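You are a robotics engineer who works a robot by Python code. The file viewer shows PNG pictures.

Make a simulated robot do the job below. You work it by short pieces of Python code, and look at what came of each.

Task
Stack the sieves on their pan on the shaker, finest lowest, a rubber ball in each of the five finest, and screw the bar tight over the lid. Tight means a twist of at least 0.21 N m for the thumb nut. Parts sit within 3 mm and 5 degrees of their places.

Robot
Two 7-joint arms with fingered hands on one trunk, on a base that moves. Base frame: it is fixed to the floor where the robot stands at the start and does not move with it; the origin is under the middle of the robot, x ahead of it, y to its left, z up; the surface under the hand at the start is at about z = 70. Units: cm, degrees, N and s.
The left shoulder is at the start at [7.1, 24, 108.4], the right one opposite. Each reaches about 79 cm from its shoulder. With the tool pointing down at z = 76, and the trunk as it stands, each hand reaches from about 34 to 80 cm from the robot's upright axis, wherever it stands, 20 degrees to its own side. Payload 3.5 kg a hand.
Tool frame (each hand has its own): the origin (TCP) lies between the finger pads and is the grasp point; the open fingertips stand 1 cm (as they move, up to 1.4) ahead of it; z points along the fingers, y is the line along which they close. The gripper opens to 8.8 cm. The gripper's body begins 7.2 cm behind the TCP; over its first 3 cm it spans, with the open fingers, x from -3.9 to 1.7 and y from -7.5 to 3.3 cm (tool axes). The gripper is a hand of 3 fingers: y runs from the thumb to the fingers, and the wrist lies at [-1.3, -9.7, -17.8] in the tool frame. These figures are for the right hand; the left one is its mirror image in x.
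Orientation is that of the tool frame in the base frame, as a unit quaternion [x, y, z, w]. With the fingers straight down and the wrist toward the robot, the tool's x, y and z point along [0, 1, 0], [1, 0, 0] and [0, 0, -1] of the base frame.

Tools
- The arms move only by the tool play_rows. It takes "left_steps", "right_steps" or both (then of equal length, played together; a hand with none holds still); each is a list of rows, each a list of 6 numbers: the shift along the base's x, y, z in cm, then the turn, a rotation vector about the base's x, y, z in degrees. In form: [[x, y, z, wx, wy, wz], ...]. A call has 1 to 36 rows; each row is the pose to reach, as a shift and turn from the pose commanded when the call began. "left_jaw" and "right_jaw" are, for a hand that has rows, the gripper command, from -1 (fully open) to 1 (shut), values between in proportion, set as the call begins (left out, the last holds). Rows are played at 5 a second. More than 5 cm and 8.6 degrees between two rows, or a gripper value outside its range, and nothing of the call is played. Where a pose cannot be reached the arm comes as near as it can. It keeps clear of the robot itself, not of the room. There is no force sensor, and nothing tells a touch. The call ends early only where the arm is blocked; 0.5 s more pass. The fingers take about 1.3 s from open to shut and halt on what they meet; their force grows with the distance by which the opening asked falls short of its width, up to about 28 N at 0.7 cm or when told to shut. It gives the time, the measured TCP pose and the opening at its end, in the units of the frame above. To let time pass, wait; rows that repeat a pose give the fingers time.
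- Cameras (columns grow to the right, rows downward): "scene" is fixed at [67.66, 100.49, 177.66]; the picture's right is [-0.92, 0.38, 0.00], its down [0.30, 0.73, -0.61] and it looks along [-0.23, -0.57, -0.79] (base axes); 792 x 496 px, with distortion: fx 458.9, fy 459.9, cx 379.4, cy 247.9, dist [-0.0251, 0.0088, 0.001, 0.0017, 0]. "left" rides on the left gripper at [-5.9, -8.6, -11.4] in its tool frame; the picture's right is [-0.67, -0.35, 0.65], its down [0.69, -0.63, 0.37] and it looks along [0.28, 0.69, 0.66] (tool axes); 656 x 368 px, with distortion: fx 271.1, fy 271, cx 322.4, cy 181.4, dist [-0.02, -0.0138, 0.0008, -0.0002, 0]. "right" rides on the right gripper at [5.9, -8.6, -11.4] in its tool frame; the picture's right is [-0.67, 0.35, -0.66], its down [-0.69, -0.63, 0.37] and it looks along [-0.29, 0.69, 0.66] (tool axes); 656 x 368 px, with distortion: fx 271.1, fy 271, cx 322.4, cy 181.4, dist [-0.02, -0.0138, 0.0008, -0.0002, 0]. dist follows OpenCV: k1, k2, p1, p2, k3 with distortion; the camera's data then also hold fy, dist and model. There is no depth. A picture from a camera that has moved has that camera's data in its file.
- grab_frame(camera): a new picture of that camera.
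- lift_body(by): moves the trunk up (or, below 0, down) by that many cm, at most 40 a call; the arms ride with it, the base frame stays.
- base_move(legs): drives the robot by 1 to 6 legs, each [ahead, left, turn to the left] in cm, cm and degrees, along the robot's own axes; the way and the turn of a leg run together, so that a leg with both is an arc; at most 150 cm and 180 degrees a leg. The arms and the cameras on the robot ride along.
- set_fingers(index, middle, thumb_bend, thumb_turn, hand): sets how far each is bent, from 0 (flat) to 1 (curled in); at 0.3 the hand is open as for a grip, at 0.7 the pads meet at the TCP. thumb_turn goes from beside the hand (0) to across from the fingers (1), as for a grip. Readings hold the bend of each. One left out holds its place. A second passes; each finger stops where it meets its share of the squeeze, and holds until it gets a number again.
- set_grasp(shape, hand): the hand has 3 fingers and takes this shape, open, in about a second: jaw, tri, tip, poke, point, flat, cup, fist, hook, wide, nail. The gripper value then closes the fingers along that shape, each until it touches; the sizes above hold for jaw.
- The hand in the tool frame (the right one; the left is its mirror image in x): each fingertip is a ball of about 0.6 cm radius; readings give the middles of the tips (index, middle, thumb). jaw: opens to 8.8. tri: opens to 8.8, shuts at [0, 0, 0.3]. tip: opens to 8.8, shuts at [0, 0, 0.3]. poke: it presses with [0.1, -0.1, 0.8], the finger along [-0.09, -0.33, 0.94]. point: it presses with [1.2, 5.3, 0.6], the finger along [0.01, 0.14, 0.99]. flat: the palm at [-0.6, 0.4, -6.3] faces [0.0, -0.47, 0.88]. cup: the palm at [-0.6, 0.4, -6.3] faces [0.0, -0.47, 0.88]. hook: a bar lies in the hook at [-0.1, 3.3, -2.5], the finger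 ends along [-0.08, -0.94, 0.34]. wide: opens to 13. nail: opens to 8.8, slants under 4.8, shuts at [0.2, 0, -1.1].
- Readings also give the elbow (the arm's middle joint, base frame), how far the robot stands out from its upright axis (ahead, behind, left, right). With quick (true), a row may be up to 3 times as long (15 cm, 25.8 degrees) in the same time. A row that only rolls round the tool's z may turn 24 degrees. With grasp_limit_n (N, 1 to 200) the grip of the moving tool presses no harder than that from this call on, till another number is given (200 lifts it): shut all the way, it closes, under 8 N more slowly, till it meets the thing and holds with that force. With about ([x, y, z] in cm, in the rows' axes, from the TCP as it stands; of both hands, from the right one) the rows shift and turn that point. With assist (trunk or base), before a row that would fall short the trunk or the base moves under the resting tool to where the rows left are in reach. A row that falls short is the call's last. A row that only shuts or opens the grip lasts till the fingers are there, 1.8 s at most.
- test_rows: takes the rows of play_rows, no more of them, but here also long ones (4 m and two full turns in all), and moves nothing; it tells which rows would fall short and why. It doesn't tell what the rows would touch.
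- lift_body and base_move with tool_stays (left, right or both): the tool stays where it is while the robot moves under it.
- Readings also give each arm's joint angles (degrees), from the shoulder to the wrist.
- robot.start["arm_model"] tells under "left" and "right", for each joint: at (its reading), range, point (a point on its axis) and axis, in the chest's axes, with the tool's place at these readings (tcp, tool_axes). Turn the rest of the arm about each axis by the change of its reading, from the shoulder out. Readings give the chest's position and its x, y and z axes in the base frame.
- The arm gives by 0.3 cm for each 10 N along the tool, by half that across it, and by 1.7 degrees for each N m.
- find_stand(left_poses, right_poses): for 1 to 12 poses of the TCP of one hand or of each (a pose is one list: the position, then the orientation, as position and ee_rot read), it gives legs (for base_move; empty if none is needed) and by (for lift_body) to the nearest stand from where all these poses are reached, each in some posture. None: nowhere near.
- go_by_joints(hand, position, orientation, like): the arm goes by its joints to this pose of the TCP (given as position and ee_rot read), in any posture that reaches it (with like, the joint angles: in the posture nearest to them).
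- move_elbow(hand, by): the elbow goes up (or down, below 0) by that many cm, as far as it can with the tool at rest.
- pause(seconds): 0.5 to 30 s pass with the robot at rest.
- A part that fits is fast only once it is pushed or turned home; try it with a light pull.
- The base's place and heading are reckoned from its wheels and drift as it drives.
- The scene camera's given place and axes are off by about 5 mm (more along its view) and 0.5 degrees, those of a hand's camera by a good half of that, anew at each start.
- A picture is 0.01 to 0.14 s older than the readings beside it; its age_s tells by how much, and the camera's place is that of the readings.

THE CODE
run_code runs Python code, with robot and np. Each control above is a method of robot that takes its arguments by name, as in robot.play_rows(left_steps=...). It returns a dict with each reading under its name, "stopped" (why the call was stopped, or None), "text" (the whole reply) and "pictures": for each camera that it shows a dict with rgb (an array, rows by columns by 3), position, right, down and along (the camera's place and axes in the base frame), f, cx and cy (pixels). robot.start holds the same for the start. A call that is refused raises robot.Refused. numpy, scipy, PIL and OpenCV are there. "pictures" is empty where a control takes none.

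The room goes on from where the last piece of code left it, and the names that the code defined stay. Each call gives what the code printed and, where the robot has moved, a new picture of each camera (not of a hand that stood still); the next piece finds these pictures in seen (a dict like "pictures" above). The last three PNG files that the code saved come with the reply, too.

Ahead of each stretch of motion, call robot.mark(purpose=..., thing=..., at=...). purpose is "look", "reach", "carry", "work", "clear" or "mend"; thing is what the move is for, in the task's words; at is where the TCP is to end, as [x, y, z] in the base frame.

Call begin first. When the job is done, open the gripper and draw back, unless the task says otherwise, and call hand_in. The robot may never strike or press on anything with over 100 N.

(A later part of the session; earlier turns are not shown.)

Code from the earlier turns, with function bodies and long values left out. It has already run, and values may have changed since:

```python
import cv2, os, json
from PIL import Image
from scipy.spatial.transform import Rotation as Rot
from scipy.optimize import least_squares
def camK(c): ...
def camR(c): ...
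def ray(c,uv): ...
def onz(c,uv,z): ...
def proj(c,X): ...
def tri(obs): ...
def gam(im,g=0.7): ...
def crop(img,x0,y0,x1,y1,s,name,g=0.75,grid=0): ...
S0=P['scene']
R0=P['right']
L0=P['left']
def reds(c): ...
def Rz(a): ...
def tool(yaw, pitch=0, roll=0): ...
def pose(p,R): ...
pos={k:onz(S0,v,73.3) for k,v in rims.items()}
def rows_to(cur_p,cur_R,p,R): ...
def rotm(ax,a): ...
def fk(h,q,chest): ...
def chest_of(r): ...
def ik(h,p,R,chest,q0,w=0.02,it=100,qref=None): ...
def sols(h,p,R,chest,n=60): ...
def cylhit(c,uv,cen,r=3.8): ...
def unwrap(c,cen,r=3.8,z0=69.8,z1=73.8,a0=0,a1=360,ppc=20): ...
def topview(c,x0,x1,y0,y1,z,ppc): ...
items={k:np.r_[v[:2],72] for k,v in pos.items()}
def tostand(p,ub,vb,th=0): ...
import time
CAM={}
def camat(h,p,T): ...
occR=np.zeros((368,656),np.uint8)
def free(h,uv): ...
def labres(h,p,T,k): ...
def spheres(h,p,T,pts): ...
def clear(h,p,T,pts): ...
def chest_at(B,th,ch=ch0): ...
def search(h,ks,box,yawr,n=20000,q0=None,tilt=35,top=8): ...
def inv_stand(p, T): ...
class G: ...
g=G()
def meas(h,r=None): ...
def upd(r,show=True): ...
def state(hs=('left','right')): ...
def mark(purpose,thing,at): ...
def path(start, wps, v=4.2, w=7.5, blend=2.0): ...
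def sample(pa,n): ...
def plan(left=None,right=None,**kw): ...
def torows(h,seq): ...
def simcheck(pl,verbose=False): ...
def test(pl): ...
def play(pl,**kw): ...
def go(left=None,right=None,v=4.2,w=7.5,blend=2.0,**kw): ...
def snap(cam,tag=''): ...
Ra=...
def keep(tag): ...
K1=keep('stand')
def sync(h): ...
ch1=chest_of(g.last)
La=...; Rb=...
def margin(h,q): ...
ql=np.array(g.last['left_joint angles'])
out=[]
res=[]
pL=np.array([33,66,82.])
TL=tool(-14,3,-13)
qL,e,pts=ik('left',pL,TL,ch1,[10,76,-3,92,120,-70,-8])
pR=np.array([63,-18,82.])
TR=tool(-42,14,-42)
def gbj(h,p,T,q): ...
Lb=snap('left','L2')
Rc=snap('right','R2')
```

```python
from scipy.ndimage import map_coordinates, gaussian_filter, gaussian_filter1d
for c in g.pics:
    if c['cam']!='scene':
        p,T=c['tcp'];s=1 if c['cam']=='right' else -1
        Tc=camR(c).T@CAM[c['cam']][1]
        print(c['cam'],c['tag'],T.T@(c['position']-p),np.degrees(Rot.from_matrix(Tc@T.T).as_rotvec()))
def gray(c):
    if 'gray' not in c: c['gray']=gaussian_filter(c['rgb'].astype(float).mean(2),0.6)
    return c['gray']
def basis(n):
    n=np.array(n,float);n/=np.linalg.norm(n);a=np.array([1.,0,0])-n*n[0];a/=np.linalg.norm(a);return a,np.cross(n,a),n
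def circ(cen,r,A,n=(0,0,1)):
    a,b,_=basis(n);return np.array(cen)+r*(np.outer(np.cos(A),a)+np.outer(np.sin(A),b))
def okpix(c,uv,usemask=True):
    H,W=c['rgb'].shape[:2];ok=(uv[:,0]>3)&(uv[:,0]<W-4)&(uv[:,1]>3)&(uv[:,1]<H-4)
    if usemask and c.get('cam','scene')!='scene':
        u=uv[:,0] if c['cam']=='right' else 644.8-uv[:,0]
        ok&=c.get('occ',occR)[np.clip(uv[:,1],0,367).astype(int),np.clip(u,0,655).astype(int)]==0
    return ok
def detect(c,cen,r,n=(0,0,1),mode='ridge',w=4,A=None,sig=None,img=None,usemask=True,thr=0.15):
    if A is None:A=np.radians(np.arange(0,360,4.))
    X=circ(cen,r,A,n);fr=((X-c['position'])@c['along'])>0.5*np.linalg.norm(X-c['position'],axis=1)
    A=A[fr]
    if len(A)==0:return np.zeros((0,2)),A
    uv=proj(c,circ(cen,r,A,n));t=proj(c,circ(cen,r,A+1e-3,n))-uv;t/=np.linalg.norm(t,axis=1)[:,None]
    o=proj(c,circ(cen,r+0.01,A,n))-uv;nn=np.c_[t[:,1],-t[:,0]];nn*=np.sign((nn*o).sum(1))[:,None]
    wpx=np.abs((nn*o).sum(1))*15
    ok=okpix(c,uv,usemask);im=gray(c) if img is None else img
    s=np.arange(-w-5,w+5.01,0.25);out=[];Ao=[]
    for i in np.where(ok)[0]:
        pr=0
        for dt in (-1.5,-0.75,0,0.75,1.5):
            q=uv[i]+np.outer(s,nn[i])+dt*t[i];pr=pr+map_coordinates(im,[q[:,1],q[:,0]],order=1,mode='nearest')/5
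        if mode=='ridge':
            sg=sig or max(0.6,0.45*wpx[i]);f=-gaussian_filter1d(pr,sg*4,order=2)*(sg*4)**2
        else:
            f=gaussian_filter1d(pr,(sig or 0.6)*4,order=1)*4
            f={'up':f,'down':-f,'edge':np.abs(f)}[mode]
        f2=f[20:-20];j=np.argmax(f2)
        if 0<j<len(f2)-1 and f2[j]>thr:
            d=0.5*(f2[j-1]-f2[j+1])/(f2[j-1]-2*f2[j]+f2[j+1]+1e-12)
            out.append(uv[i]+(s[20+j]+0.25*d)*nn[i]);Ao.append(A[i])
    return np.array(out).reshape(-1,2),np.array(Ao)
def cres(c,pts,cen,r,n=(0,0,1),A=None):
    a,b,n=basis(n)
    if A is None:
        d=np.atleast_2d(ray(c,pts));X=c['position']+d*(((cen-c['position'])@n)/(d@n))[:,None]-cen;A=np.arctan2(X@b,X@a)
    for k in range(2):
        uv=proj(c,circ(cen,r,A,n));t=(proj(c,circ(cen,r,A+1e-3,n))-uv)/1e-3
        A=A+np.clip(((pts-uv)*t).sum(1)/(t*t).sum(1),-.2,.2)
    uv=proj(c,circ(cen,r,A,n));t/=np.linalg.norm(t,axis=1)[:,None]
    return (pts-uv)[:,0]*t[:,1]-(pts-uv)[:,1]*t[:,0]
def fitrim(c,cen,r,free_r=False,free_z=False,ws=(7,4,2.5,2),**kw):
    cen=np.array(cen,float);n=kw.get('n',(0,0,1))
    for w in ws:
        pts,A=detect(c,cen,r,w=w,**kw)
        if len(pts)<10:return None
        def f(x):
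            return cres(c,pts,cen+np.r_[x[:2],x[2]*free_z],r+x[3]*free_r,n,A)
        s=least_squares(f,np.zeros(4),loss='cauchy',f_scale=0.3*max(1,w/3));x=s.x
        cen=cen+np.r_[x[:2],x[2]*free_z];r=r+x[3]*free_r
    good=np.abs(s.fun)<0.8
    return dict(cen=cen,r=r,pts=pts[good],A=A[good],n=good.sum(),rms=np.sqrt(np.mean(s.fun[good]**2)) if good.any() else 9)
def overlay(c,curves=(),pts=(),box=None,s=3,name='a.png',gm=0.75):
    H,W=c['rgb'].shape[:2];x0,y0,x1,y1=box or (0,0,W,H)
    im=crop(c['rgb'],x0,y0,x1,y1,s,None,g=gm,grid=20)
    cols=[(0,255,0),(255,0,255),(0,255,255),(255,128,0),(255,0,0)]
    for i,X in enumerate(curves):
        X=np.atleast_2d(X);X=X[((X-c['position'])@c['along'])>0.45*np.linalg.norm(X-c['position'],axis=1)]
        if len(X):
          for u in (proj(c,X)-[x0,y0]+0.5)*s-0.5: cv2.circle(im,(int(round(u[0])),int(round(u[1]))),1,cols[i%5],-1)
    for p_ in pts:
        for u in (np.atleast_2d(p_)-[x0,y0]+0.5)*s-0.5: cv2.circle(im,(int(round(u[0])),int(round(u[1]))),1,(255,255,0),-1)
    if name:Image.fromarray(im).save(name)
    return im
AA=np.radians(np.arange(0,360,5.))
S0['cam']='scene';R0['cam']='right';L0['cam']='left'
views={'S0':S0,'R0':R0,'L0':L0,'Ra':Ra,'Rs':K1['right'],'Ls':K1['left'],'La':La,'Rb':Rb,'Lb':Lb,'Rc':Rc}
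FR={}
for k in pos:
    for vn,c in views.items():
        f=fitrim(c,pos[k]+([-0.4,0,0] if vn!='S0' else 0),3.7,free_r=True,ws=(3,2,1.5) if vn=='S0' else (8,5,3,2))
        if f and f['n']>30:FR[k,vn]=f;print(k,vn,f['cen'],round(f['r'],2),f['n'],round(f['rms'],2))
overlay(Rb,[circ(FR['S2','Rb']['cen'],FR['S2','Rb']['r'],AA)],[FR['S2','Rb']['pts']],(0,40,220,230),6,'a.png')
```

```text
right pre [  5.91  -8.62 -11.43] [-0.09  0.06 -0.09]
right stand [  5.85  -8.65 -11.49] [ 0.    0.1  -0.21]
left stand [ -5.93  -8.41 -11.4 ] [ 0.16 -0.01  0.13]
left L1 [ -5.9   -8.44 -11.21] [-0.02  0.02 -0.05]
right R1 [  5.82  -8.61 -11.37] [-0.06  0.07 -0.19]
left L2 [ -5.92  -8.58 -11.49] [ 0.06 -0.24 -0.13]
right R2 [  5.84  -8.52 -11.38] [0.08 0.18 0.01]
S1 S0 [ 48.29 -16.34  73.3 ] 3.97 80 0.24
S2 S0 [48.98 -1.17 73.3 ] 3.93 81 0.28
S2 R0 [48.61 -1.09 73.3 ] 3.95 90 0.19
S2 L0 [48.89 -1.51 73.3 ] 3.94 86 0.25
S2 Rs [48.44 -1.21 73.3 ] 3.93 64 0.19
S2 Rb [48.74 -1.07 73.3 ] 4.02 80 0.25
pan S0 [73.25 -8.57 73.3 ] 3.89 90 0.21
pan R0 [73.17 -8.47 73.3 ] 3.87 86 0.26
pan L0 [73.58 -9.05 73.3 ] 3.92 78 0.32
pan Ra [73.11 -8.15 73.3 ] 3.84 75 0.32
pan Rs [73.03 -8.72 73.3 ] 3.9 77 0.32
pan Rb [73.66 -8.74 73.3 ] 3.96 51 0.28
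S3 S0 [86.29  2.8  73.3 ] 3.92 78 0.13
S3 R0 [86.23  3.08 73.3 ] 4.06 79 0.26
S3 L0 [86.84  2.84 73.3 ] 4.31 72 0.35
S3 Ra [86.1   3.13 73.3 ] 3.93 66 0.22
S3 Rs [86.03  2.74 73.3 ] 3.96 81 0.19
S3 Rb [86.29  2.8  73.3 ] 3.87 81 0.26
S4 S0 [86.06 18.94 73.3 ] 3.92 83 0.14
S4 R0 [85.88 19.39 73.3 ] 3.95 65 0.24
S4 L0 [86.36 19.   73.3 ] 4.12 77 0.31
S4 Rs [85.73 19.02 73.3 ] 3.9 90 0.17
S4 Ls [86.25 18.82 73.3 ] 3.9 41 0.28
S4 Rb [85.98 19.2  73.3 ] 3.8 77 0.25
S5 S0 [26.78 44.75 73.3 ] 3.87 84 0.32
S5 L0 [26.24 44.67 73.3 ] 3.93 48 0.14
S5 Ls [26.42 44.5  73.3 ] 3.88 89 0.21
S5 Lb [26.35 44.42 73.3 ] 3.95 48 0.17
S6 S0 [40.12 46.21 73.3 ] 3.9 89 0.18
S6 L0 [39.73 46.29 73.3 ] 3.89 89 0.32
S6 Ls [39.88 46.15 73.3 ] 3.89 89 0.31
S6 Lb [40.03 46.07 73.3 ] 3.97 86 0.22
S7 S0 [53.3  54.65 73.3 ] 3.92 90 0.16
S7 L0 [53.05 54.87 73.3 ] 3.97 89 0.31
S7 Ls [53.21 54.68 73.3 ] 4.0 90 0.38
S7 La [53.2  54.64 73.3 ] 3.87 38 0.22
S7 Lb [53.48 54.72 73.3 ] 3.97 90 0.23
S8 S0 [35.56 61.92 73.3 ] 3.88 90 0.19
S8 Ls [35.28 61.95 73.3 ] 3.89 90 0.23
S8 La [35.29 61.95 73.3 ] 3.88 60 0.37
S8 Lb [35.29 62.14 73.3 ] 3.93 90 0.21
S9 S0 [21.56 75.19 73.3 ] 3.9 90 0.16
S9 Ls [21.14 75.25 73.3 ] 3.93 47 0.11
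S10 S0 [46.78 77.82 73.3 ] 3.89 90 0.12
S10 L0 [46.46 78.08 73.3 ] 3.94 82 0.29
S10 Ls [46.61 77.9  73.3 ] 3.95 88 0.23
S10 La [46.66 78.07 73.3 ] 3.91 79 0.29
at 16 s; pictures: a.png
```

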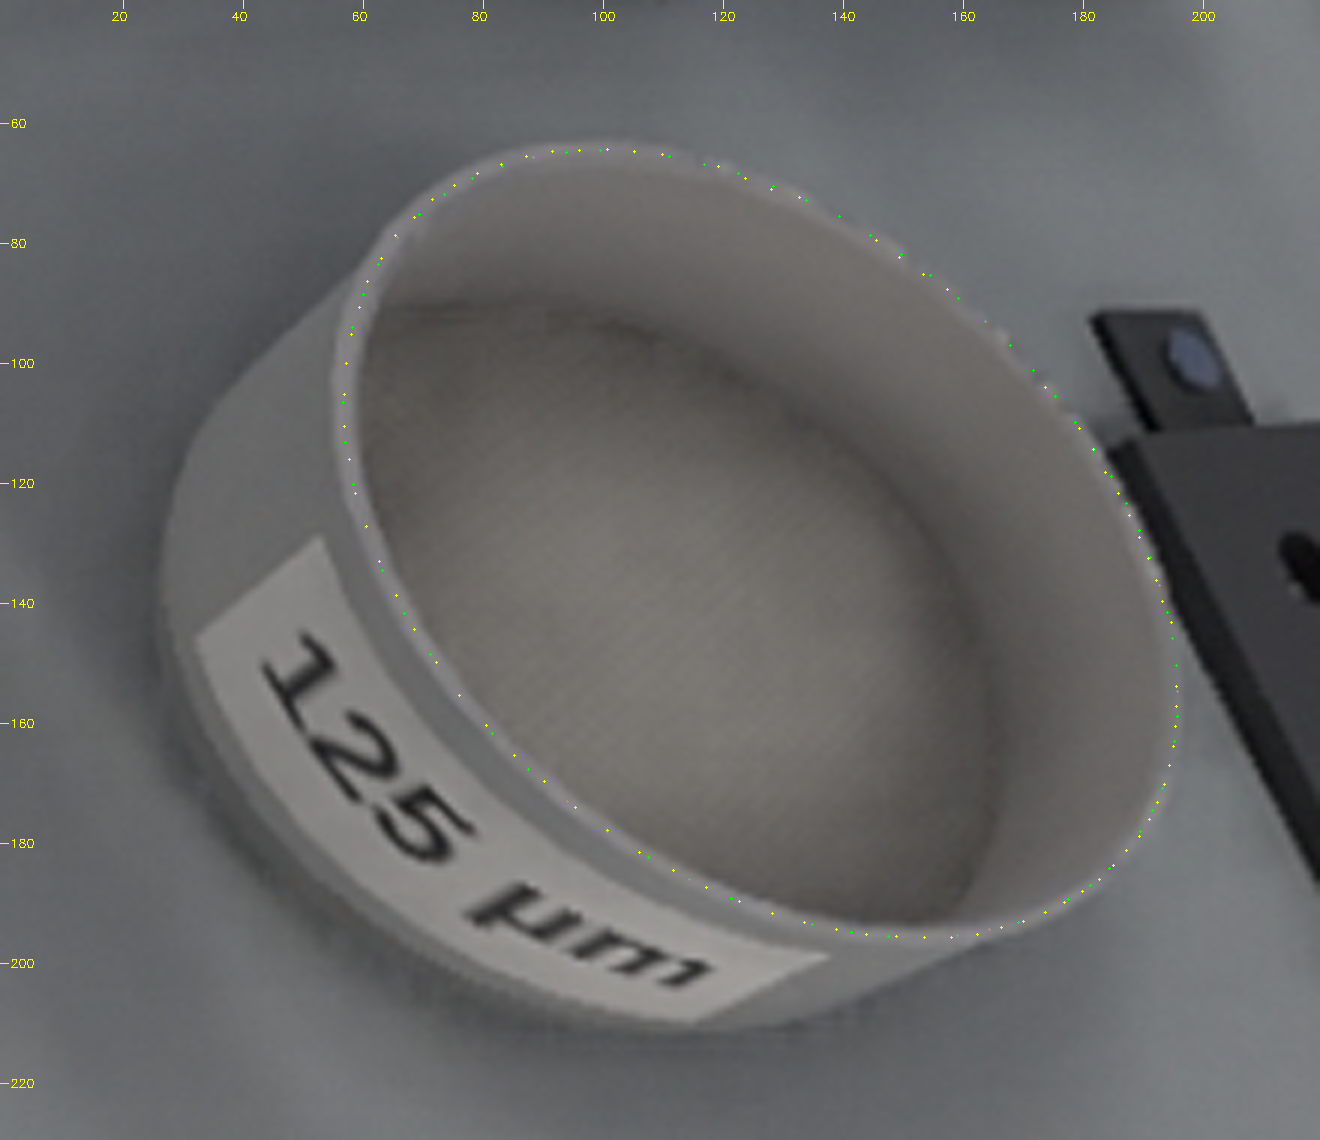

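```python
MOUNT={}
for h in ['left','right']:
    s=1 if h=='right' else -1
    Rs=[camR(c)@c['tcp'][1] for c in g.pics if c['cam']==h]+[CAM[h][1]]
    MOUNT[h]=(np.array([5.87*s,-8.57,-11.41]),Rot.from_matrix(Rs).mean().as_matrix())
for h,c in [('right',R0),('left',L0)]: c['tcp']=meas(h,robot.start);c['cmd']=None
for c in (R0,L0,Ra):c['pre']=True
def toolpose(c):
    h=c['cam'];Tc=camR(c).T@MOUNT[h][1];pc=c['position']-c['tcp'][1]@MOUNT[h][0]
    ps=[pc,c['tcp'][0]];Ts=[Tc,c['tcp'][1]]
    if c.get('cmd') is not None and np.linalg.norm(c['cmd'][0]-c['tcp'][0])<0.45: ps.append(c['cmd'][0])
    return np.mean(ps,0),Rot.from_matrix(Ts).mean().as_matrix()
def rv(v): return Rot.from_rotvec(np.radians(v)).as_matrix()
CAL={'left':np.zeros(6),'right':np.zeros(6),'scene':np.zeros(6),'pre':np.zeros(3)}
def cal(c,C=None,noise=None):
    C=C or CAL;d=dict(c);h=c['cam'];gray(c);d['gray']=c['gray']
    if h=='scene':
        pos_=c['position']+C[h][:3];M=camR(c)@rv(C[h][3:]).T
    else:
        if 'tp' not in c:c['tp']=toolpose(c)
        p,T=c['tp']
        if noise is not None:p=p+noise[:3];T=rv(noise[3:])@T
        if c.get('pre'):Rr=Rz(C['pre'][2]);p=Rr@p+np.r_[C['pre'][:2],0];T=Rr@T
        pos_=p+T@(MOUNT[h][0]+C[h][:3]);M=MOUNT[h][1]@rv(C[h][3:]).T@T.T;d['tp']=(p,T)
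    d['position']=pos_;d['right'],d['down'],d['along']=M;return d
def ballfit(c,uv0,rad_px=None):
    # outline of a red ball -> direction and angular radius
    im=c['rgb'].astype(float);f=im[...,0]-0.5*(im[...,1]+im[...,2])
    m=(f>0.45*f[int(round(uv0[1])),int(round(uv0[0]))]).astype(np.uint8);n,l=cv2.connectedComponents(m)
    lab=l[int(round(uv0[1])),int(round(uv0[0]))];r0=np.sqrt((l==lab).sum()/np.pi);pts=[]
    for a in np.radians(np.arange(0,360,10)):
        s=np.arange(0.3*r0,1.7*r0+3,0.1);q=np.array(uv0)+np.outer(s,[np.cos(a),np.sin(a)])
        pr=map_coordinates(f,[q[:,1],q[:,0]],order=1,mode='nearest');j=np.argmin(gaussian_filter1d(pr,6,order=1))
        if okpix(c,q[j:j+1],False)[0]:pts.append(q[j])
    D=ray(c,pts)
    def res(x):return (np.arccos(np.clip(D@ray(c,x[:2]),-1,1))-x[2])*c['f']
    s=least_squares(res,[*uv0,r0/c['f']],loss='cauchy',f_scale=0.4,x_scale=[1,1,0.003])
    return s.x[:2],s.x[2]
OBJ={k:np.array([*np.mean([f['cen'][:2] for (kk,vn),f in FR.items() if kk==k],0)]) for k in pos}
for k in 'ABCDE':OBJ[k]=items[k][:2].copy()
DIM={'zr':73.45,'r':3.9,'zb':71.0}
OBS=[]
for (k,vn),f in FR.items():
    if f['rms']<0.33:OBS.append(dict(kind='rim',k=k,vn=vn,pts=f['pts'][::3],A=f['A'][::3]))
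for vn,c in views.items():
    for ce,a in reds(c):
        X=onz(c,ce,71)
        for k in 'ABCDE':
            if np.linalg.norm(X[:2]-OBJ[k])<2:
                uv,ang=ballfit(c,ce);OBS.append(dict(kind='ball',k=k,vn=vn,uv=uv));print(k,vn,uv,'rad',np.sin(ang)*np.linalg.norm(X-c['position']))
from scipy.sparse import lil_matrix
NOISE={}
def BA(verbose=True):
    global OBJ,DIM,CAL
    vns=[vn for vn in views if views[vn]['cam']!='scene' and any(o['vn']==vn for o in OBS)]
    blocks=[('C',k,CAL[k]) for k in CAL]+[('O',k,OBJ[k]) for k in OBJ]+[('D',k,np.array([DIM[k]])) for k in DIM]+[('N',vn,NOISE.get(vn,np.zeros(6))) for vn in vns]
    off={};i=0
    for t,k,v in blocks:off[t,k]=slice(i,i+len(v));i+=len(v)
    x0=np.concatenate([b[2] for b in blocks]).astype(float)
    pri={'left':[.3]*3+[.3]*3,'right':[.3]*3+[.3]*3,'scene':[.7]*3+[.5]*3,'pre':[.5,.5,.5]}
    def vres(x,vn):
        C={k:x[off['C',k]] for k in CAL};c=cal(views[vn],C,x[off['N',vn]] if vn in vns else None);out=[]
        for o in OBS:
            if o['vn']!=vn:continue
            xy=x[off['O',o['k']]];D=lambda k:x[off['D',k]][0]
            if o['kind']=='rim':
                cen=xy if len(xy)==3 else np.r_[xy,D('zr')]
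                out.append(cres(c,o['pts'],cen,D(o.get('r','r')),A=o['A'])/o.get('sig',0.8))
            elif o['kind']=='ball':out.append((proj(c,np.r_[xy,D('zb')])-o['uv'])/0.3)
            elif o['kind']=='pt':out.append((proj(c,xy)-o['uv'])/o.get('sig',0.5))
        return np.concatenate(out)
    allv=[vn for vn in views if any(o['vn']==vn for o in OBS)]
    w=np.zeros(len(x0))
    for k in CAL:w[off['C',k]]=1/np.array(pri[k])
    for vn in vns:w[off['N',vn]]=1/np.array([.07]*3+[.12]*3)
    x=x0.copy()
    for it in range(4):
        H=np.diag(w**2+1e-6);b=-w**2*x;rms={}
        for vn in allv:
            r=vres(x,vn);rms[vn]=round(float(np.sqrt(np.mean(r**2))),2)
            keys=[('C',views[vn]['cam'])]+([('C','pre')] if views[vn].get('pre') else [])+[('D',k) for k in DIM]+([('N',vn)] if vn in vns else [])+list({('O',o['k']) for o in OBS if o['vn']==vn})
            idx=np.concatenate([np.arange(len(x))[off[k]] for k in keys]);J=np.zeros((len(r),len(idx)))
            for j,i in enumerate(idx):
                xx=x.copy();xx[i]+=1e-3;J[:,j]=(vres(xx,vn)-r)/1e-3
            W=1/(1+(r/1.5)**2)
            H[np.ix_(idx,idx)]+=J.T@(J*W[:,None]);b[idx]-=J.T@(W*r)
        x=x+np.linalg.solve(H,b)
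    sd=np.sqrt(np.diag(np.linalg.inv(H)))
    for k in CAL:CAL[k]=x[off['C',k]]
    for k in OBJ:OBJ[k]=x[off['O',k]]
    for k in DIM:DIM[k]=float(x[off['D',k]][0])
    for vn in vns:NOISE[vn]=x[off['N',vn]]
    if verbose:
        for k in CAL:print(k,CAL[k],'+-',sd[off['C',k]])
        print({k:(round(DIM[k],3),round(float(sd[off['D',k]][0]),3)) for k in DIM});print(rms)
        print('; '.join('%s %s'%(k,v) for k,v in OBJ.items()))
def V(vn): return cal(views[vn],noise=NOISE.get(vn))
t=time.time();BA();print(time.time()-t)
for vn in NOISE:print(vn,NOISE[vn])
```

```text
B S0 [362.39 191.74] rad 1.0174876209720711
A S0 [372.02 224.04] rad 1.0412646098269853
C S0 [407.79 244.31] rad 1.0733030765828384
D S0 [357.21 319.63] rad 1.0799746311025236
E S0 [489.29 438.37] rad 1.090064908810536
D R0 [31.2  69.03] rad 1.1305628852983727
A R0 [ 91.55 256.68] rad 1.1480228090990776
B R0 [157.77 323.05] rad 1.151664630648272
A L0 [624.43 206.98] rad 1.1203067894062049
D L0 [424.15 244.18] rad 1.0548002694632963
C L0 [602.53 287.66] rad 1.1291473477122458
D Ls [489.16 156.14] rad 1.0621679117013172
D Lb [408.55  53.92] rad 1.1082056208802524
left [-0.04  0.28  0.09  0.19  0.18  0.08] +- [0.13 0.14 0.16 0.09 0.09 0.13]
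right [-0.05  0.08  0.44 -0.33 -0.01  0.02] +- [0.16 0.17 0.16 0.09 0.11 0.13]
scene [ 0.18  0.06  0.32  0.02  0.18 -0.08] +- [0.28 0.23 0.27 0.11 0.11 0.12]
pre [ 0.06 -0.11 -0.07] +- [0.09 0.12 0.09]
{'zr': (73.439, 0.185), 'r': (3.887, 0.009), 'zb': (71.039, 0.194)}
{'S0': 0.31, 'R0': 0.4, 'L0': 0.44, 'Ra': 0.54, 'Rs': 0.31, 'Ls': 0.36, 'La': 0.43, 'Rb': 0.4, 'Lb': 0.28}
S1 [ 47.99 -16.45]; S2 [48.68 -1.23]; pan [73.04 -8.6 ]; S3 [86.03  2.75]; S4 [85.79 18.96]; S5 [26.41 44.62]; S6 [39.83 46.23]; S7 [53.07 54.68]; S8 [35.29 62.  ]; S9 [21.24 75.29]; S10 [46.58 77.91]; A [34.11 14.49]; B [31.82  0.37]; C [27.29 25.88]; D [50.21 43.69]; E [33.59 83.06]
6.384611368179321
R0 [ 0.01 -0.01 -0.01 -0.01  0.07  0.01]
L0 [ 0.02  0.01 -0.07  0.05  0.11  0.02]
Ra [-0.03 -0.    0.    0.01 -0.    0.06]
Rs [-0.01 -0.    0.05  0.03 -0.01 -0.03]
Ls [-0.02  0.03  0.06 -0.   -0.04  0.04]
La [ 0.    0.01  0.01 -0.01 -0.07 -0.  ]
Rb [ 0.04  0.01 -0.05  0.02 -0.1  -0.02]
Lb [-0.02 -0.04  0.01  0.03 -0.03 -0.1 ]
at 16 s; pictures: none, as the robot has not moved
```

```python
def sphere_outline(c,X,r):
    d=X-c['position'];return circ(X-d*(r/np.linalg.norm(d))**2,r*np.sqrt(1-(r/np.linalg.norm(d))**2),np.radians(np.arange(0,360,15)),d)
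ims=[]
for vn,h in [('Rc','right'),('Lb','left')]:
    c=V(vn);p,T=c['tp'];tips=p+np.array(g.last[h+'_fingertips'])@T.T
    cur=[sphere_outline(c,X,0.6) for X in tips];uv=proj(c,tips);print(uv)
    a=overlay(c,cur,box=(int(uv[0,0])-40,150,int(uv[0,0])+40,215),s=8,name=None);b=overlay(c,cur,box=(int(uv[2,0])-40,300,int(uv[2,0])+40,365),s=8,name=None)
    ims.append(np.hstack([a,b]))
Image.fromarray(np.vstack(ims)).save('a.png')
c=V('Rb');o=OBJ['S2'];zr=DIM['zr']
overlay(c,[circ([*o,zr],4.0,AA),circ([*o,zr-2.5],4.0,AA),circ([*o,zr-3.0],4.0,AA),circ([*o,zr-3.5],3.7,AA)],box=(0,40,220,230),s=6,name='b.png',gm=0.6)
im=c['rgb'][30:130,205:345].astype(float);im=np.clip((im-60)*3.2,0,255).astype(np.uint8)
im2=c['rgb'][130:230,205:345].astype(float);im2=np.clip((im2-60)*3.2,0,255).astype(np.uint8)
Image.fromarray(cv2.resize(np.vstack([np.clip((c['rgb'][5:230,205:345].astype(float)-60)*3.2,0,255).astype(np.uint8)]),None,fx=6,fy=6,interpolation=cv2.INTER_CUBIC)).save('c.png')
```

```text
[[334.16 172.06]
 [346.88 186.45]
 [270.31 318.82]]
[[312.77 175.43]
 [299.28 187.93]
 [378.26 324.  ]]
at 16 s; pictures: a.png, b.png, c.png
```

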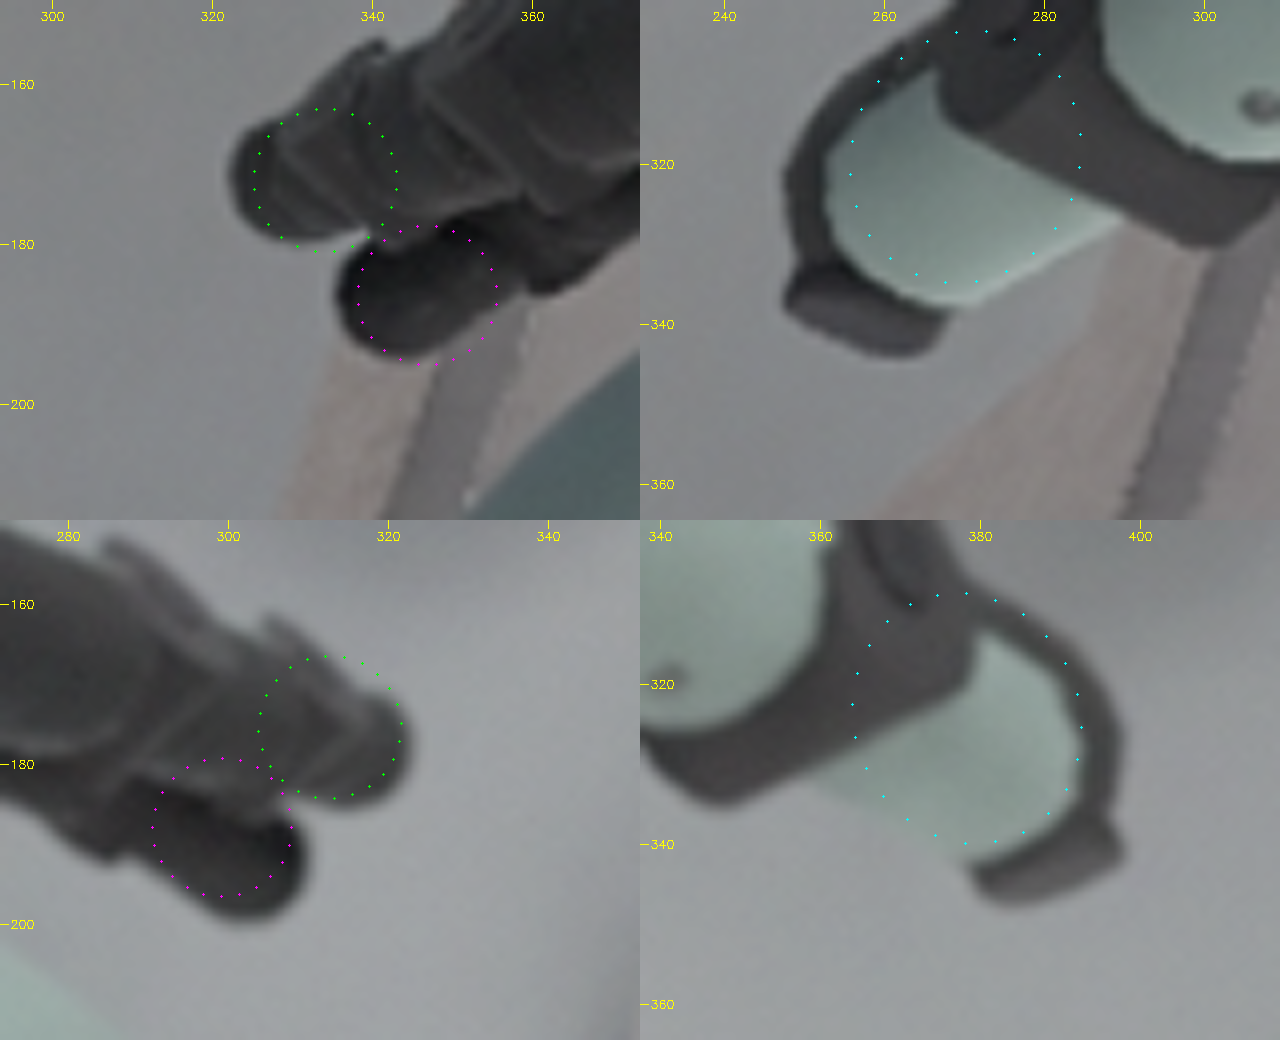

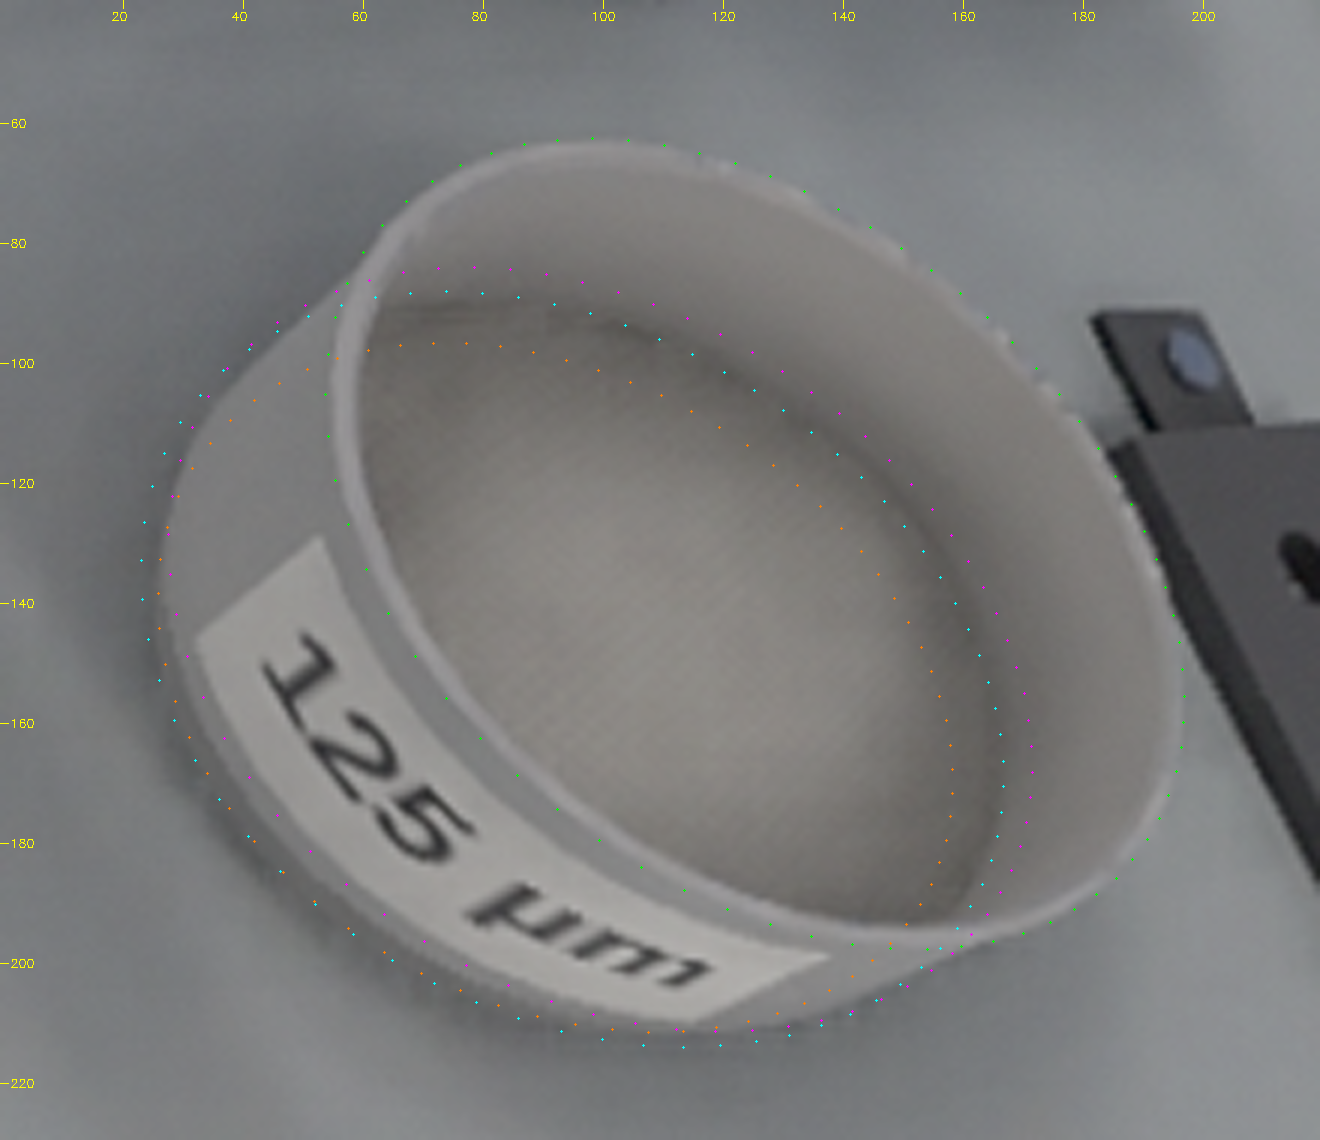

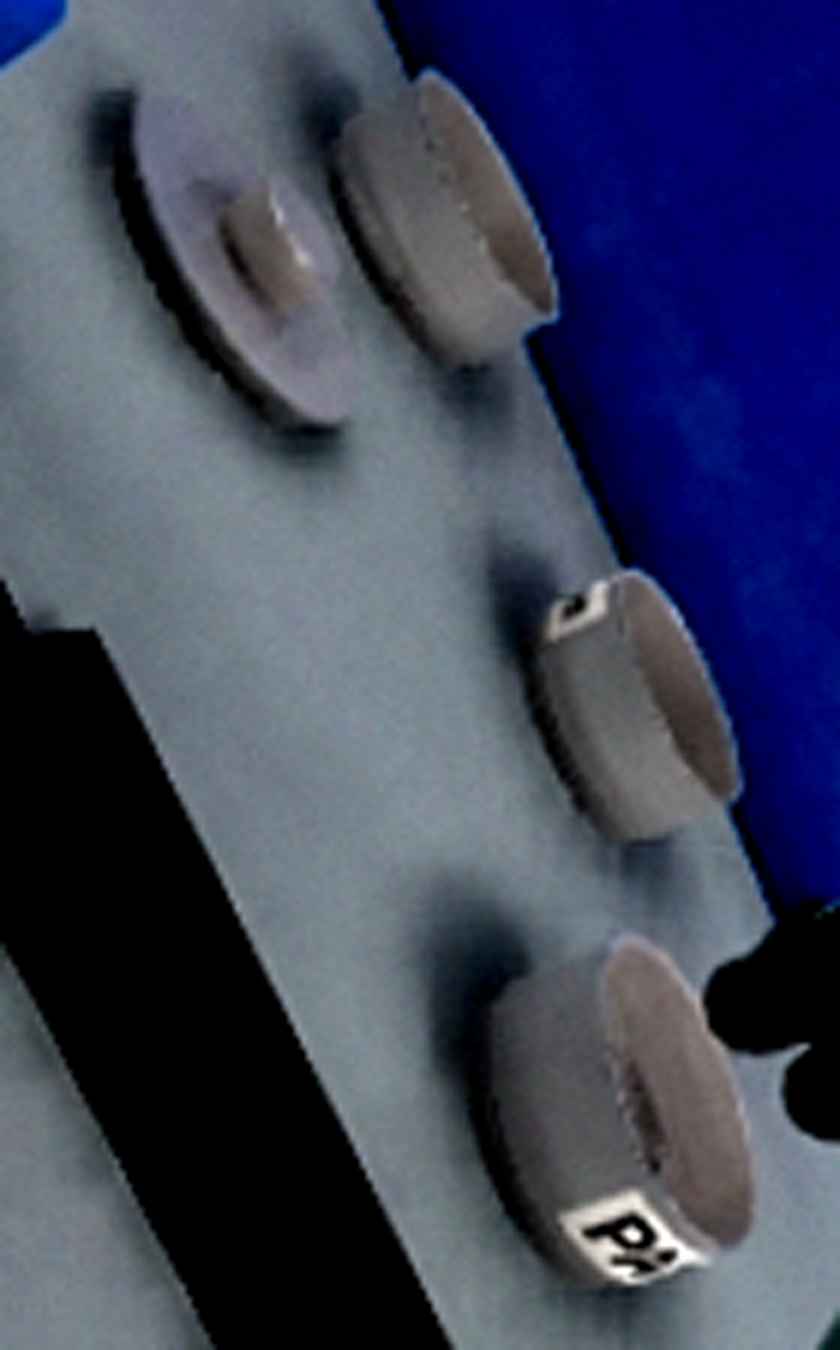

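```python
ZR=DIM['zr']
def hp(k,z): return np.array([OBJ[k][0],OBJ[k][1],z])
mark('reach','pan',hp('pan',72.3))
r=upd(robot.set_grasp(shape='wide',hand='right'));print(r['right_width'],r['right_fingertips'],r['right_bend'])
pl=plan(right=[(hp('pan',80.5)+[-2,-1,0],tool(0,2,-6)),(hp('pan',77.5),tool(6))]);simcheck(pl)
if test(pl):
    r=play(pl,right_jaw=-0.62);state(['right']);print(r['right_fingertips'],r['right_bend'])
    views['Rp']=snap('right','pan');c=V('Rp')
    f=fitrim(c,hp('pan',ZR),DIM['r']);print(f['cen'],f['n'],f['rms'],OBJ['pan'])
    f2=fitrim(c,hp('pan',ZR),DIM['r'],free_z=True);print(f2['cen'],f2['n'],f2['rms'])
    overlay(c,[circ(f['cen'],f['r'],AA)],[f['pts']],(100,100,400,368),4,'a.png')
```

```text
12.72 [[0.52, 6.84, -1.02], [-0.9, 7.08, -1.03], [-0.09, -7.06, -1.17]] [0.15, 0.16, 0.0, 1.0]
right rows 10 post clr 17.5@6 zmin 76.2 err 0.0 margin 38 q [ 68.  56. -61.  65.  73. -54.  51.] elb [ 38. -23. 102.]
right [73.06 -8.53 77.4 ] w 10.59 q [ 68.  56. -60.  65.  73. -55.  51.] elb [ 38. -23. 102.]  err [ 0.02  0.07 -0.1 ] [-0.26  0.39  0.  ]
t 19.1 chest [2.76, 13.28, 109.2] base [-0.84, 12.51, 10.9]
[[0.46, 5.76, -0.3], [-0.86, 5.96, -0.21], [0.03, -5.97, -0.4]] [0.24, 0.24, 0.0, 1.0]
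[72.88 -8.61 73.44] 48 0.3705078237158102 [73.04 -8.6 ]
[73.01 -8.61 73.24] 60 0.20820862537601945
at 19 s; pictures: scene, right, a.png
```

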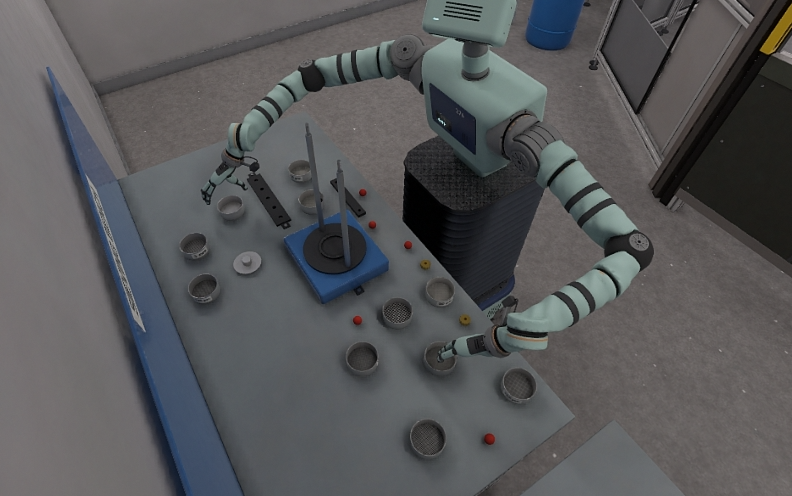

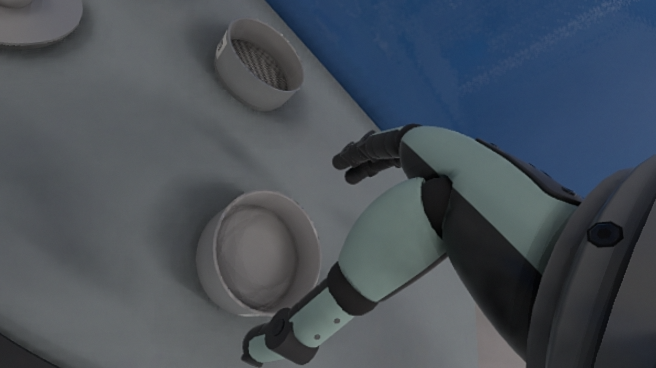

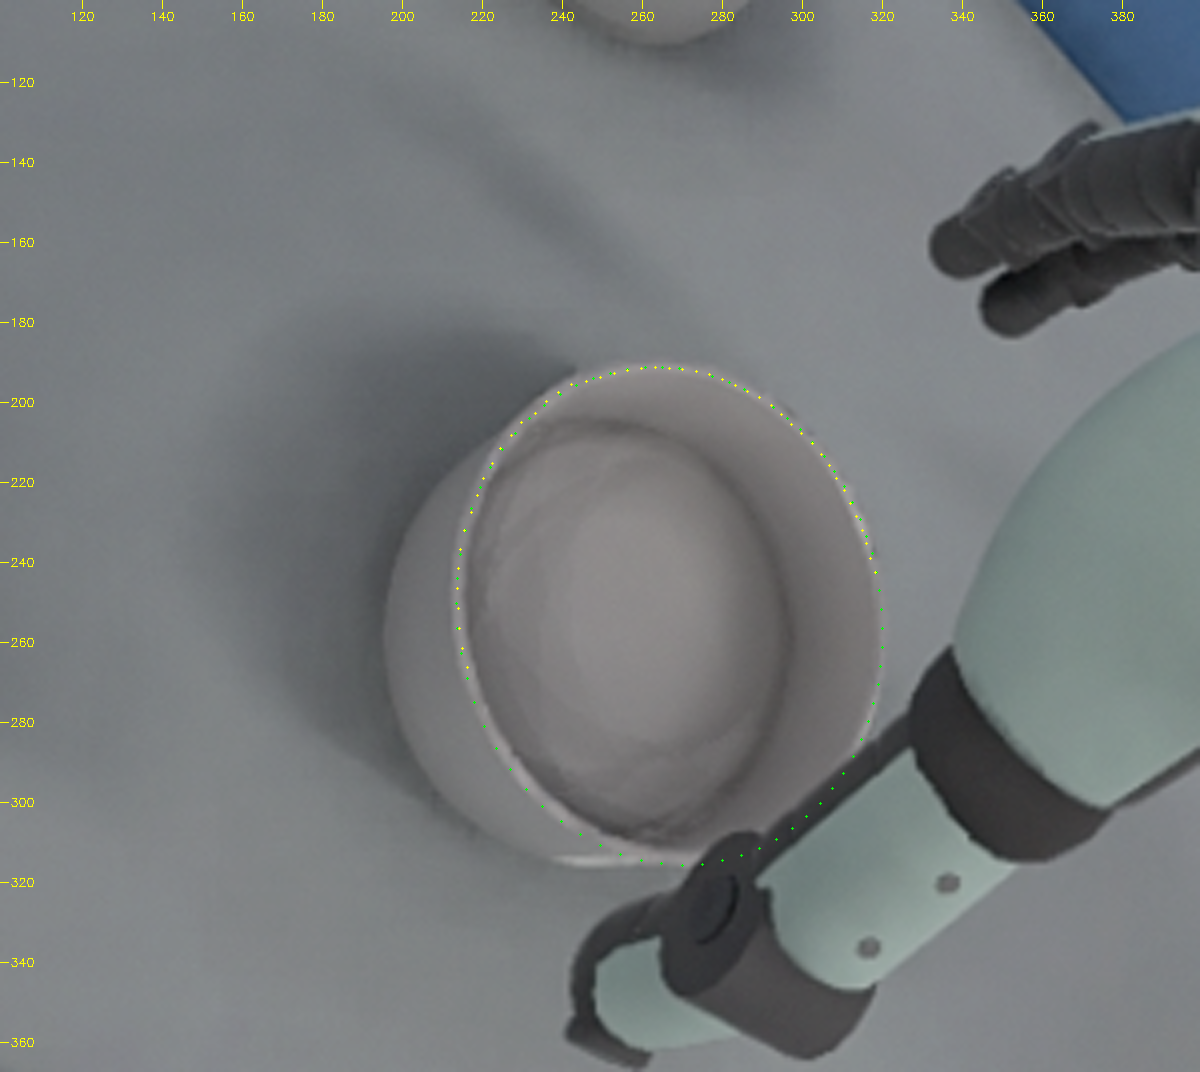

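```python
def addrims(vn,ks,minn=35,ws=(5,3,2)):
    c=V(vn)
    for k in ks:
        cen=OBJ[k] if len(OBJ[k])==3 else hp(k,DIM['zr'])
        f=fitrim(c,cen,DIM['r'],free_z=True,ws=ws)
        if f and f['n']>=minn and f['rms']<0.36 and np.linalg.norm(f['cen']-cen)<2.5:
            OBS.append(dict(kind='rim',k=k,vn=vn,pts=f['pts'][::2],A=f['A'][::2]));print(vn,k,f['cen'],f['n'],round(f['rms'],2))
addrims('Rp',['pan','S3']);BA()
TG=tool(6)
r=go(right=[(hp('pan',DIM['zr']-1.15),TG)],v=2.0,blend=1.5)
def hold(h,jaw,n=1,**kw):
    r=upd(robot.play_rows(**{h+'_steps':[[0,0,0,0,0,0]]*n,h+'_jaw':jaw},**kw));print(h,'w',r[h+'_width'],r[h+'_fingertips'],r[h+'_bend'],'t',r['clock']);return r
hold('right',1,grasp_limit_n=10);state(['right'])
```

```text
Rp pan [73.01 -8.61 73.24] 60 0.21
Rp S3 [86.14  2.81 73.33] 89 0.3
left [-0.01  0.28  0.1   0.19  0.18  0.09] +- [0.12 0.12 0.15 0.09 0.09 0.12]
right [ 0.01  0.08  0.4  -0.32 -0.03  0.01] +- [0.14 0.12 0.14 0.08 0.1  0.11]
scene [ 0.16  0.09  0.28  0.02  0.18 -0.09] +- [0.28 0.23 0.26 0.11 0.11 0.1 ]
pre [ 0.02 -0.08 -0.1 ] +- [0.08 0.11 0.09]
{'zr': (73.452, 0.154), 'r': (3.882, 0.007), 'zb': (71.056, 0.163)}
{'S0': 0.32, 'R0': 0.41, 'L0': 0.44, 'Ra': 0.54, 'Rs': 0.33, 'Ls': 0.36, 'La': 0.41, 'Rb': 0.42, 'Lb': 0.27, 'Rp': 0.41}
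S1 [ 47.95 -16.4 ]; S2 [48.63 -1.19]; pan [72.96 -8.56]; S3 [86.04  2.81]; S4 [85.74 19.  ]; S5 [26.4  44.67]; S6 [39.81 46.27]; S7 [53.04 54.7 ]; S8 [35.27 62.03]; S9 [21.24 75.32]; S10 [46.57 77.93]; A [34.07 14.54]; B [31.78  0.43]; C [27.26 25.94]; D [50.17 43.73]; E [33.58 83.08]
right w 8.33 [[0.53, 4.91, 0.18], [-0.95, 4.16, 0.31], [0.01, -5.34, -0.02]] [0.3, 0.37, 0.28, 0.97] t 21.6
right [72.96 -8.47 72.41] w 8.33 q [ 64.  52. -60.  58.  69. -48.  48.] elb [ 38. -22.  99.]  err [-0.    0.09  0.11] [-0.34  0.31 -0.25]
t 21.6 chest [2.73, 13.3, 109.2] base [-0.84, 12.51, 10.9]
at 22 s; pictures: scene, right
```

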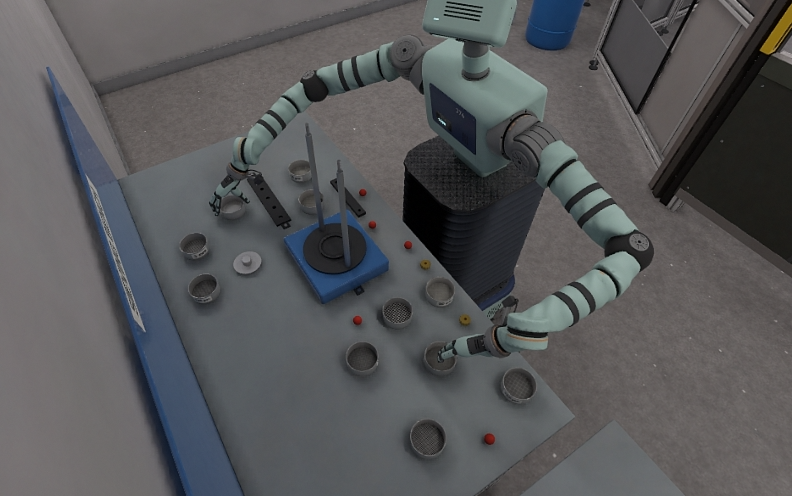

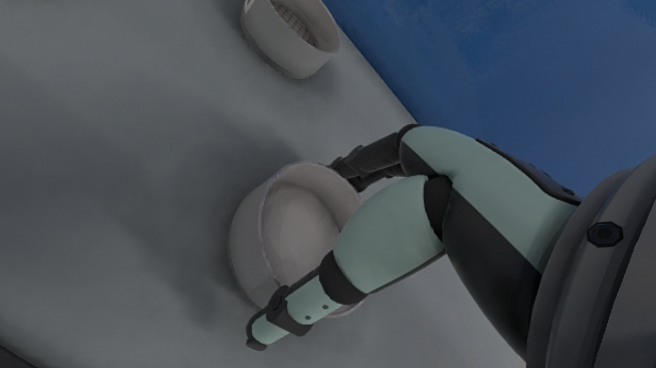

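```python
def fitheld(c,cen,n=(0,0,1),r=None,ws=(8,5,3,2),A=None,free_n=True,**kw):
    r=r or DIM['r'];cen=np.array(cen,float);n=np.array(n,float)
    for w in ws:
        pts,A_=detect(c,cen,r,n=n,w=w,A=A,**kw)
        if len(pts)<10:return None
        def f(x):
            nn=n+np.r_[x[3:5],0]*0.1*free_n
            return np.r_[cres(c,pts,cen+x[:3],r,nn,A_),x[3:5]*0.3]
        s=least_squares(f,np.zeros(5),loss='cauchy',f_scale=0.3*max(1,w/3));x=s.x
        cen=cen+x[:3];n=n+np.r_[x[3:5],0]*0.1*free_n;n/=np.linalg.norm(n)
    e=s.fun[:-2];good=np.abs(e)<0.8
    return dict(cen=cen,nrm=n,r=r,pts=pts[good],A=A_[good],n=int(good.sum()),rms=float(np.sqrt(np.mean(e[good]**2))))
views['Rg']=snap('right','pan grip');c=V('Rg')
f=fitheld(c,hp('pan',DIM['zr']));p,T=c['tp']
print(f['cen'],f['nrm'],f['n'],f['rms'],'in tool',T.T@(f['cen']-p))
tips=p+np.array(g.last['right_fingertips'])@T.T
overlay(c,[circ(f['cen'],f['r'],AA,f['nrm'])]+[sphere_outline(c,X,0.6) for X in tips],[f['pts']],(200,120,440,368),5,'a.png',gm=0.6)
sc=snap('scene');crop(sc['rgb'],195,150,275,230,12,'b.png',g=0.6)
print(open('now.json').read()[:1500])
```

```text
[73.46 -8.76 72.25] [-0.08 -0.05  1.  ] 30 0.24329384697500223 in tool [-0.28  0.54  0.13]
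{"scene": "pics/220_scene", "right": "pics/220_right", "left": "pics/220_left"}
at 22 s; pictures: a.png, b.png
```

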